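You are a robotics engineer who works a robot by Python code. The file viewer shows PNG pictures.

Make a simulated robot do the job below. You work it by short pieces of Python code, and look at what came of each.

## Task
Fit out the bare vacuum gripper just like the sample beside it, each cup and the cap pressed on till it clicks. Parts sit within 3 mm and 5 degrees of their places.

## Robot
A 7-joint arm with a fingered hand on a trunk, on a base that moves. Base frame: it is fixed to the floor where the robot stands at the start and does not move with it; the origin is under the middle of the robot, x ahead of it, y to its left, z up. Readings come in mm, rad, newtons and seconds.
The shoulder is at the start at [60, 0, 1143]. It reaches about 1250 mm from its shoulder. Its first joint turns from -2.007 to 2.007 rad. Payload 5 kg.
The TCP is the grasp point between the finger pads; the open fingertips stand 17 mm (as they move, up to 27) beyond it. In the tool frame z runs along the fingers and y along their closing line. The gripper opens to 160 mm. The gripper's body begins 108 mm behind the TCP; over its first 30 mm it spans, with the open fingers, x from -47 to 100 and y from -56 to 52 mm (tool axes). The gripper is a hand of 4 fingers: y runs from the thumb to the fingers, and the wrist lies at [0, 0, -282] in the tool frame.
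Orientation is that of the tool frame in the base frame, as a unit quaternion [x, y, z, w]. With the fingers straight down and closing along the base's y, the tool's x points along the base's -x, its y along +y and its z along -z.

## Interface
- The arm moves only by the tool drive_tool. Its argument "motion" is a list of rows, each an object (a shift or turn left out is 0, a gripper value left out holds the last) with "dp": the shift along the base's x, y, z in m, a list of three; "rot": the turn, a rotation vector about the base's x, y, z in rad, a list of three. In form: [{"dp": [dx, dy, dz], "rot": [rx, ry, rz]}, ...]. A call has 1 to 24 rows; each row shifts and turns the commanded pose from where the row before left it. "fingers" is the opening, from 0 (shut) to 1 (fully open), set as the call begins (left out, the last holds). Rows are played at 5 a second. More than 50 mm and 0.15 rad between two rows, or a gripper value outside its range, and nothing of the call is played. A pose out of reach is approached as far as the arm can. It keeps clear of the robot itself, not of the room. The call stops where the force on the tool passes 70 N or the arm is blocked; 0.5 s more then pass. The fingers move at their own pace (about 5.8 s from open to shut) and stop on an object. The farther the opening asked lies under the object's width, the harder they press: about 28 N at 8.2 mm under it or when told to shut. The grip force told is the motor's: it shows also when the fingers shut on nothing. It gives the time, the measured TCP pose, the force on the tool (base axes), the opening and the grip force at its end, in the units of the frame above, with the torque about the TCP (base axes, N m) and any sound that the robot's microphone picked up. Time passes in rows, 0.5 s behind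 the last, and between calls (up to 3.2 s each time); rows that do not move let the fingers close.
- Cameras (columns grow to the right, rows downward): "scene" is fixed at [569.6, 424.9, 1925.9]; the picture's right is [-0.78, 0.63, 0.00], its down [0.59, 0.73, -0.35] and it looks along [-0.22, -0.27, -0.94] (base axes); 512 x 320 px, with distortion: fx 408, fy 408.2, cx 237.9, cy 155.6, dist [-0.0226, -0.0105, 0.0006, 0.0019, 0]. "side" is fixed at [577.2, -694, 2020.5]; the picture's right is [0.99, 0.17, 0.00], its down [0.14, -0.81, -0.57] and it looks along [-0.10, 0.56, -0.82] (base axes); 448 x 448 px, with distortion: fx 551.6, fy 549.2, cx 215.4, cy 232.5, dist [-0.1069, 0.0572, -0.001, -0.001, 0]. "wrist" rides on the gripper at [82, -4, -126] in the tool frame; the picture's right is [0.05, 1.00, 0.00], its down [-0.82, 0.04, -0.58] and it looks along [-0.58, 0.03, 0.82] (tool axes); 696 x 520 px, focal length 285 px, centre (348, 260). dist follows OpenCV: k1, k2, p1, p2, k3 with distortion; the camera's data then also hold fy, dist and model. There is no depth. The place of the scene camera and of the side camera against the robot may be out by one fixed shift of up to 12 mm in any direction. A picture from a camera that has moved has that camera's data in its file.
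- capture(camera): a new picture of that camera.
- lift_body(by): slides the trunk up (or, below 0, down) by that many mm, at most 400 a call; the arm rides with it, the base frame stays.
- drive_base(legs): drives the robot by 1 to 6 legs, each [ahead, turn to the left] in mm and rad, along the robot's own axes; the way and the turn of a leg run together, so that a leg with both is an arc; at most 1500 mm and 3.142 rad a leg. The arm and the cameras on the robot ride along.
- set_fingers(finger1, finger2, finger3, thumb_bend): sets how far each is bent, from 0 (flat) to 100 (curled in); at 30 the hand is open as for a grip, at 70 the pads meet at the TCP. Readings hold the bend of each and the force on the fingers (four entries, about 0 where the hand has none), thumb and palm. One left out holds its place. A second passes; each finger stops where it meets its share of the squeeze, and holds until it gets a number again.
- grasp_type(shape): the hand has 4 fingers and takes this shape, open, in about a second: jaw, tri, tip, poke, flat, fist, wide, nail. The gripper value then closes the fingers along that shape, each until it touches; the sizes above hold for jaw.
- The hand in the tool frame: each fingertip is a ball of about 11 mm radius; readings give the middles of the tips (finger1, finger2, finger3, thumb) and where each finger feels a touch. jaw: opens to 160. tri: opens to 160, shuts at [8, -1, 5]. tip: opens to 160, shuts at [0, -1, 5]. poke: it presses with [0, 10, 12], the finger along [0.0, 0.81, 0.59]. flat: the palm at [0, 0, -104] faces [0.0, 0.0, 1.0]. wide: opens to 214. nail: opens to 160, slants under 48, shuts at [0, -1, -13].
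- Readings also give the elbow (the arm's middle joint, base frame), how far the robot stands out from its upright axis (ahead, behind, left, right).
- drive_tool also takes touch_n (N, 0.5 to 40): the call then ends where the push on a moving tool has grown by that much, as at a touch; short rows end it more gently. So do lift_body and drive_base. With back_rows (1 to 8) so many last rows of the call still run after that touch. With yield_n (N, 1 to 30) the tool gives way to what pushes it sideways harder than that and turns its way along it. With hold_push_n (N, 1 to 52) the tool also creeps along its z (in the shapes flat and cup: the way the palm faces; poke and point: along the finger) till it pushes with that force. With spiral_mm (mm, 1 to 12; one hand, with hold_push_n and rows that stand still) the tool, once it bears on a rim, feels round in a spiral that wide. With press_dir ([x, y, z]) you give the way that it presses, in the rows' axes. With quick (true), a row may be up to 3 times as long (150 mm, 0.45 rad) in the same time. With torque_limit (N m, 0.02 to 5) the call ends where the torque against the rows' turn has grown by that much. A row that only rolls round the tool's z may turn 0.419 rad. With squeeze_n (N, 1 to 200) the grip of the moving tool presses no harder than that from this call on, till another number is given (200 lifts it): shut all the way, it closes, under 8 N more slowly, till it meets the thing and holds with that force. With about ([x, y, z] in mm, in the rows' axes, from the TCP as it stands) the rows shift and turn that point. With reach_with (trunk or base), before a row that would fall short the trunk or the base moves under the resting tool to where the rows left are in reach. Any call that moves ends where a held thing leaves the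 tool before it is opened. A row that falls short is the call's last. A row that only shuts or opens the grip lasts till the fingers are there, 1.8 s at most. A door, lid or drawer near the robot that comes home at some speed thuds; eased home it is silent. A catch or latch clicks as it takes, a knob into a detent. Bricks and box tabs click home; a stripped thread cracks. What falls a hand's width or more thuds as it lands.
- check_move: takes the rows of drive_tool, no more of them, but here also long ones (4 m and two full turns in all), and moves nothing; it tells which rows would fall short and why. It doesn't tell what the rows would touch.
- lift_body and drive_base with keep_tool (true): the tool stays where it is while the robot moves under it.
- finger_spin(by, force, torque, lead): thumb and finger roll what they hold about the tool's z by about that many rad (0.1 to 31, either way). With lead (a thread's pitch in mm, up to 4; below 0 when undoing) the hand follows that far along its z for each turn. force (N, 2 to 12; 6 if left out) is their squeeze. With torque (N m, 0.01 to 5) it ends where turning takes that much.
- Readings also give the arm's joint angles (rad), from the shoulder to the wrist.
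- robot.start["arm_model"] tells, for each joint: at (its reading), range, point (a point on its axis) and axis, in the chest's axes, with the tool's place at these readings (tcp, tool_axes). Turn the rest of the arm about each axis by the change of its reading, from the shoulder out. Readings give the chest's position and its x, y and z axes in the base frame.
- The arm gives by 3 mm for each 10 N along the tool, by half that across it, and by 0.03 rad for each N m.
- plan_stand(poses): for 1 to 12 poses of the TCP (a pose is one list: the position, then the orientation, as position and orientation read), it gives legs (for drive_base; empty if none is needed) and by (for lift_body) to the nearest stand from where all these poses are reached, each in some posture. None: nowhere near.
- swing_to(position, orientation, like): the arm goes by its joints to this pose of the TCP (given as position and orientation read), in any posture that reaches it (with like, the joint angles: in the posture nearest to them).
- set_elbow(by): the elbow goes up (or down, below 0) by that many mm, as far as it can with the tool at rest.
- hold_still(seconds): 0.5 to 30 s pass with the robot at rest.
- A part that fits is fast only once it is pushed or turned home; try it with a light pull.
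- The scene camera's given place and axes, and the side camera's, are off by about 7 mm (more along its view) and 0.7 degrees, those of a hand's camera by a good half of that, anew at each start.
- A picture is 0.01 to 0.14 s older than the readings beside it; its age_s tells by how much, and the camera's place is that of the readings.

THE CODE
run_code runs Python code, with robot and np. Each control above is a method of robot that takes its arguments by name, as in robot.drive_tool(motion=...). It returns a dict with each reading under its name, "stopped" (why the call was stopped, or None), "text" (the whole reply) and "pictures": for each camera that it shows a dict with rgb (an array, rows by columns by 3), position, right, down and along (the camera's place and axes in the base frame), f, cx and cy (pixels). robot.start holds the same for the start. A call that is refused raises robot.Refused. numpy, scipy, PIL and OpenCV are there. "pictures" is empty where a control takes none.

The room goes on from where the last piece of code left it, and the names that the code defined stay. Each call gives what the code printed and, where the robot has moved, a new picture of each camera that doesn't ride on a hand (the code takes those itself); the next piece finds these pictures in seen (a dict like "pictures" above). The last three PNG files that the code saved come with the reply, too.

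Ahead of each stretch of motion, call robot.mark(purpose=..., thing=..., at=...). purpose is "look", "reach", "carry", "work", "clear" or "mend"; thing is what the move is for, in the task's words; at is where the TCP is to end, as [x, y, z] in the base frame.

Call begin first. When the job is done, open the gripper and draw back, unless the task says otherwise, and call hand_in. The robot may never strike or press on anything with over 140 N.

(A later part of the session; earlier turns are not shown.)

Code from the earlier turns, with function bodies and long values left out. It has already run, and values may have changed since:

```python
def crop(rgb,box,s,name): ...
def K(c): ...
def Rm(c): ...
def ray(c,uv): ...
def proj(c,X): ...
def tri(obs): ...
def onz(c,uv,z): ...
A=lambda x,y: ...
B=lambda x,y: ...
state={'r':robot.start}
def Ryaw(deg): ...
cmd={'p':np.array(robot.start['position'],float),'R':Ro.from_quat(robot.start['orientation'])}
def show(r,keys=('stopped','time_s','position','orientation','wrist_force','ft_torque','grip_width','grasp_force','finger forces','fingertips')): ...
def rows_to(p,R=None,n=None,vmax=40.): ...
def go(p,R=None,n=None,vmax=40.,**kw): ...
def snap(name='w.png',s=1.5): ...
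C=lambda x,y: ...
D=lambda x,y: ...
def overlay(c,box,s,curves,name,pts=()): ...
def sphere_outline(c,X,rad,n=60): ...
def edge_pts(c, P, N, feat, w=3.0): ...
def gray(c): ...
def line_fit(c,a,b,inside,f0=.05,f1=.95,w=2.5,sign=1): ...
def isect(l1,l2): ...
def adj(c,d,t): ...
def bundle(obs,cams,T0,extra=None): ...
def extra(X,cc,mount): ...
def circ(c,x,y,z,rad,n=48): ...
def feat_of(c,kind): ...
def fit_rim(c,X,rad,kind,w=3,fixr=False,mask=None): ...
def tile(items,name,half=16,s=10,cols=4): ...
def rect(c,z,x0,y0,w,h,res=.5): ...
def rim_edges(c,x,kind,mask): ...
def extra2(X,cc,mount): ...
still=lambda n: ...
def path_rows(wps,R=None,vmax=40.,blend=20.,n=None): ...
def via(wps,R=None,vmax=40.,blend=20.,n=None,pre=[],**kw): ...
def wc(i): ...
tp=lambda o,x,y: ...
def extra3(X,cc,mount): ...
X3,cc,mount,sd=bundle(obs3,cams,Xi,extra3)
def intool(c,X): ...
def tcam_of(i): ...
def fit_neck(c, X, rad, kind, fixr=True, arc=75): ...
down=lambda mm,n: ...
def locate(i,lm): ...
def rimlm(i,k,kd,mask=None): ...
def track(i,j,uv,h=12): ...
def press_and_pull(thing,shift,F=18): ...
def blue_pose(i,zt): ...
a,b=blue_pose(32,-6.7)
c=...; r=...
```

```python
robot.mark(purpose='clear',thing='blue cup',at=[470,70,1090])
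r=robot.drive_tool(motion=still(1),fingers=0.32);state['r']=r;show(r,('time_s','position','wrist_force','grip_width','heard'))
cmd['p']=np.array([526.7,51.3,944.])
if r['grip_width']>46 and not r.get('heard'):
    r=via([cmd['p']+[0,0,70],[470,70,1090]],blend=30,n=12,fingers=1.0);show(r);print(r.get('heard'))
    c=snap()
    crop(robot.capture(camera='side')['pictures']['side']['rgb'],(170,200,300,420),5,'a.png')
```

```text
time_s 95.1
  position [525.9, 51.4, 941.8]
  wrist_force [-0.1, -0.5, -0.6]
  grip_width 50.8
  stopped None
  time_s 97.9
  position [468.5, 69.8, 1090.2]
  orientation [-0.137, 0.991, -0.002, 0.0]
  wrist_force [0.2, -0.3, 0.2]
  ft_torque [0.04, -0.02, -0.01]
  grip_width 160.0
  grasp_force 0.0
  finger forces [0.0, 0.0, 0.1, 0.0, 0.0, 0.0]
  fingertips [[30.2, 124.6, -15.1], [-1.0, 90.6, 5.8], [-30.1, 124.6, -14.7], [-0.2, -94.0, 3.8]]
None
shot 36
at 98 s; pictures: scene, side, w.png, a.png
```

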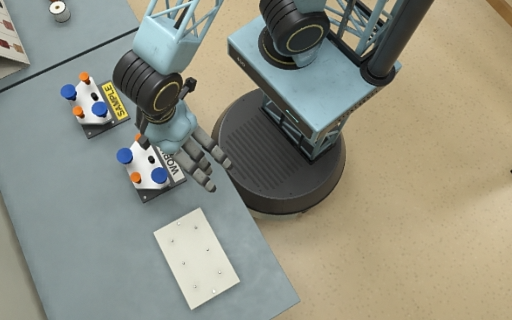

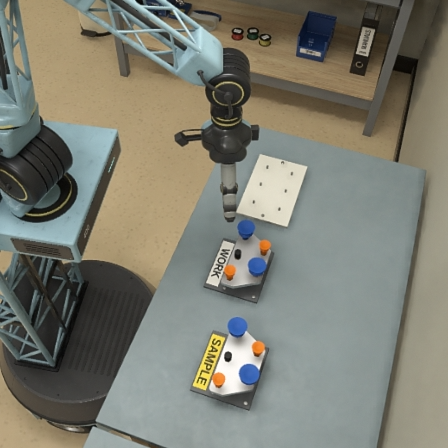

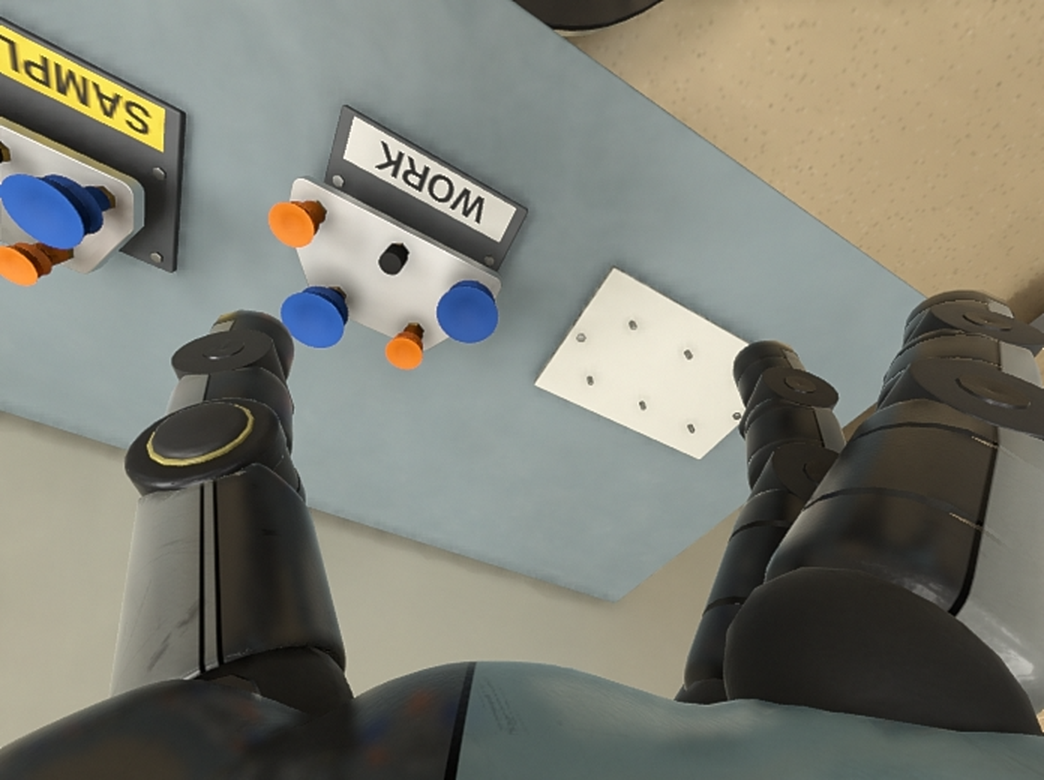

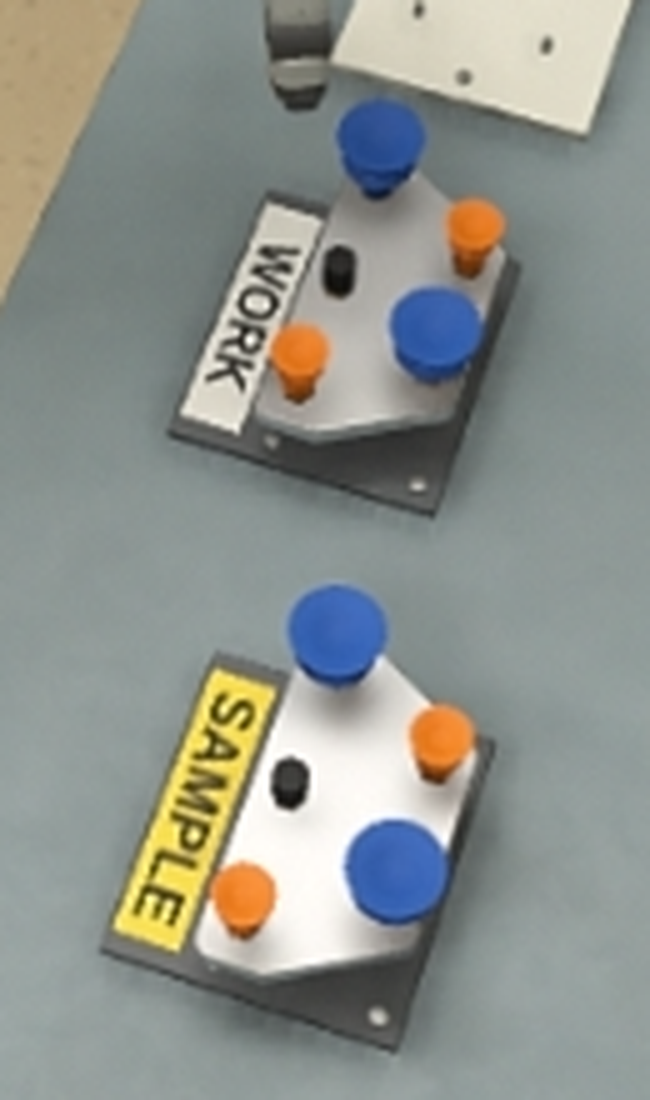

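```python
c=wc(36);cur=[]
barb={'A':X3['hexA'],'B':X3['hexB'],'C':X3['hexC'],'D':np.array([508.5,-69.05,909.3]),'E':X3['hexE']}
E=lambda x,y:(170+x/5-.5,200+y/5-.5)
sidepx={'A':E(381,133),'B':E(476,222),'C':E(436,324),'D':E(299,347),'E':E(340,260)}
for k,hh,rad,kd in(('A',40.5,20.8,'b'),('B',33,13.4,'o'),('C',40.5,20.8,'b'),('D',33,13.4,'o'),('E',19,7.7,'k')):
    X=barb[k]+[0,0,hh];ctr=proj(c,X)[0];dn=proj(c,barb[k])[0]-ctr
    x,_=fit_rim(c,X,rad,kd,w=4,mask=lambda Q:(Q-ctr)@dn<0);cur.append(circ(c,*x))
    Y,_=tri([(c,proj(c,x[:3])[0]),(cc['side'],sidepx[k])])
    print(k,'top off barb axis',x[:2]-X[:2],'r',round(x[3],1),'top z',round(Y[2],1),'sample top z',round(X3['s_'+k][2],1))
overlay(c,(165,105,350,260),5.5,cur,'a.png')
```

```text
A top off barb axis [ 0.34 -0.19] r 20.8 top z 952.0 sample top z 949.7
B top off barb axis [ 0.01 -0.65] r 13.4 top z 943.1 sample top z 941.8
C top off barb axis [ 0.5  -0.72] r 20.9 top z 951.3 sample top z 948.0
D top off barb axis [ 0.08 -0.61] r 13.3 top z 944.3 sample top z 942.0
E top off barb axis [ 0.5  -0.72] r 7.8 top z 929.7 sample top z 927.5
at 98 s; pictures: a.png
```

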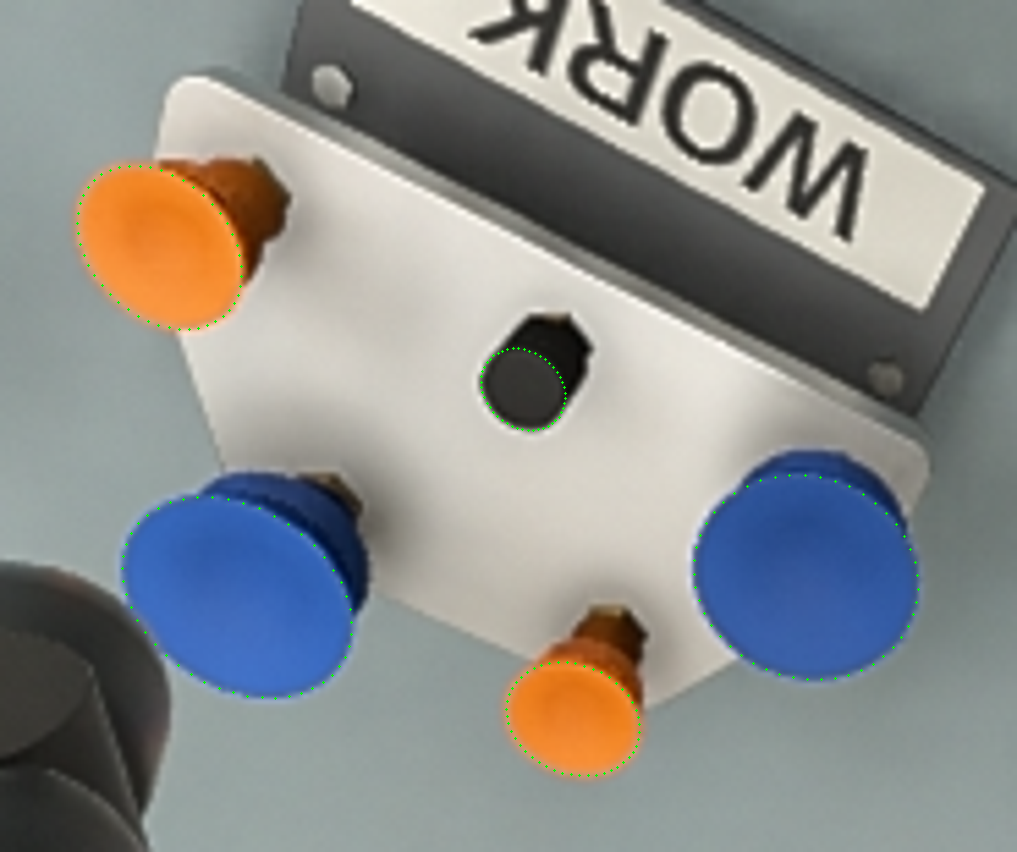

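```python
S={n:dict(cc[n],rgb=robot.capture(camera=n)['pictures'][n]['rgb']) for n in('scene','side')}
for k,hh,rad,kd in(('A',40.5,20.8,'b'),('B',33,13.4,'o'),('C',40.5,20.8,'b')):
    out=[]
    for X in(barb[k]+[0,0,hh],X3['s_'+k]):
        o=[]
        for n,c in S.items():
            ctr=proj(c,X)[0];dn=proj(c,X-[0,0,20])[0]-ctr;dn/=np.linalg.norm(dn)
            x,_=fit_rim(c,X,rad,kd,w=2,mask=lambda Q:(Q-ctr)@dn<1.5);o.append((c,proj(c,x[:3])[0]))
        out.append(tri(o)[0])
    print(k,out[0],out[1],out[0]-out[1])
```

```text
A [528.26  49.24 951.3 ] [ 546.25 -207.38  950.71] [-17.99 256.62   0.59]
B [578.11  12.14 943.39] [ 596.12 -244.26  943.1 ] [-18.01 256.39   0.29]
C [567.56 -50.93 950.75] [ 585.33 -307.5   950.44] [-17.77 256.57   0.32]
at 98 s; pictures: none, as the robot has not moved
```

Request:
hand_in()

```text
Handed in.
```

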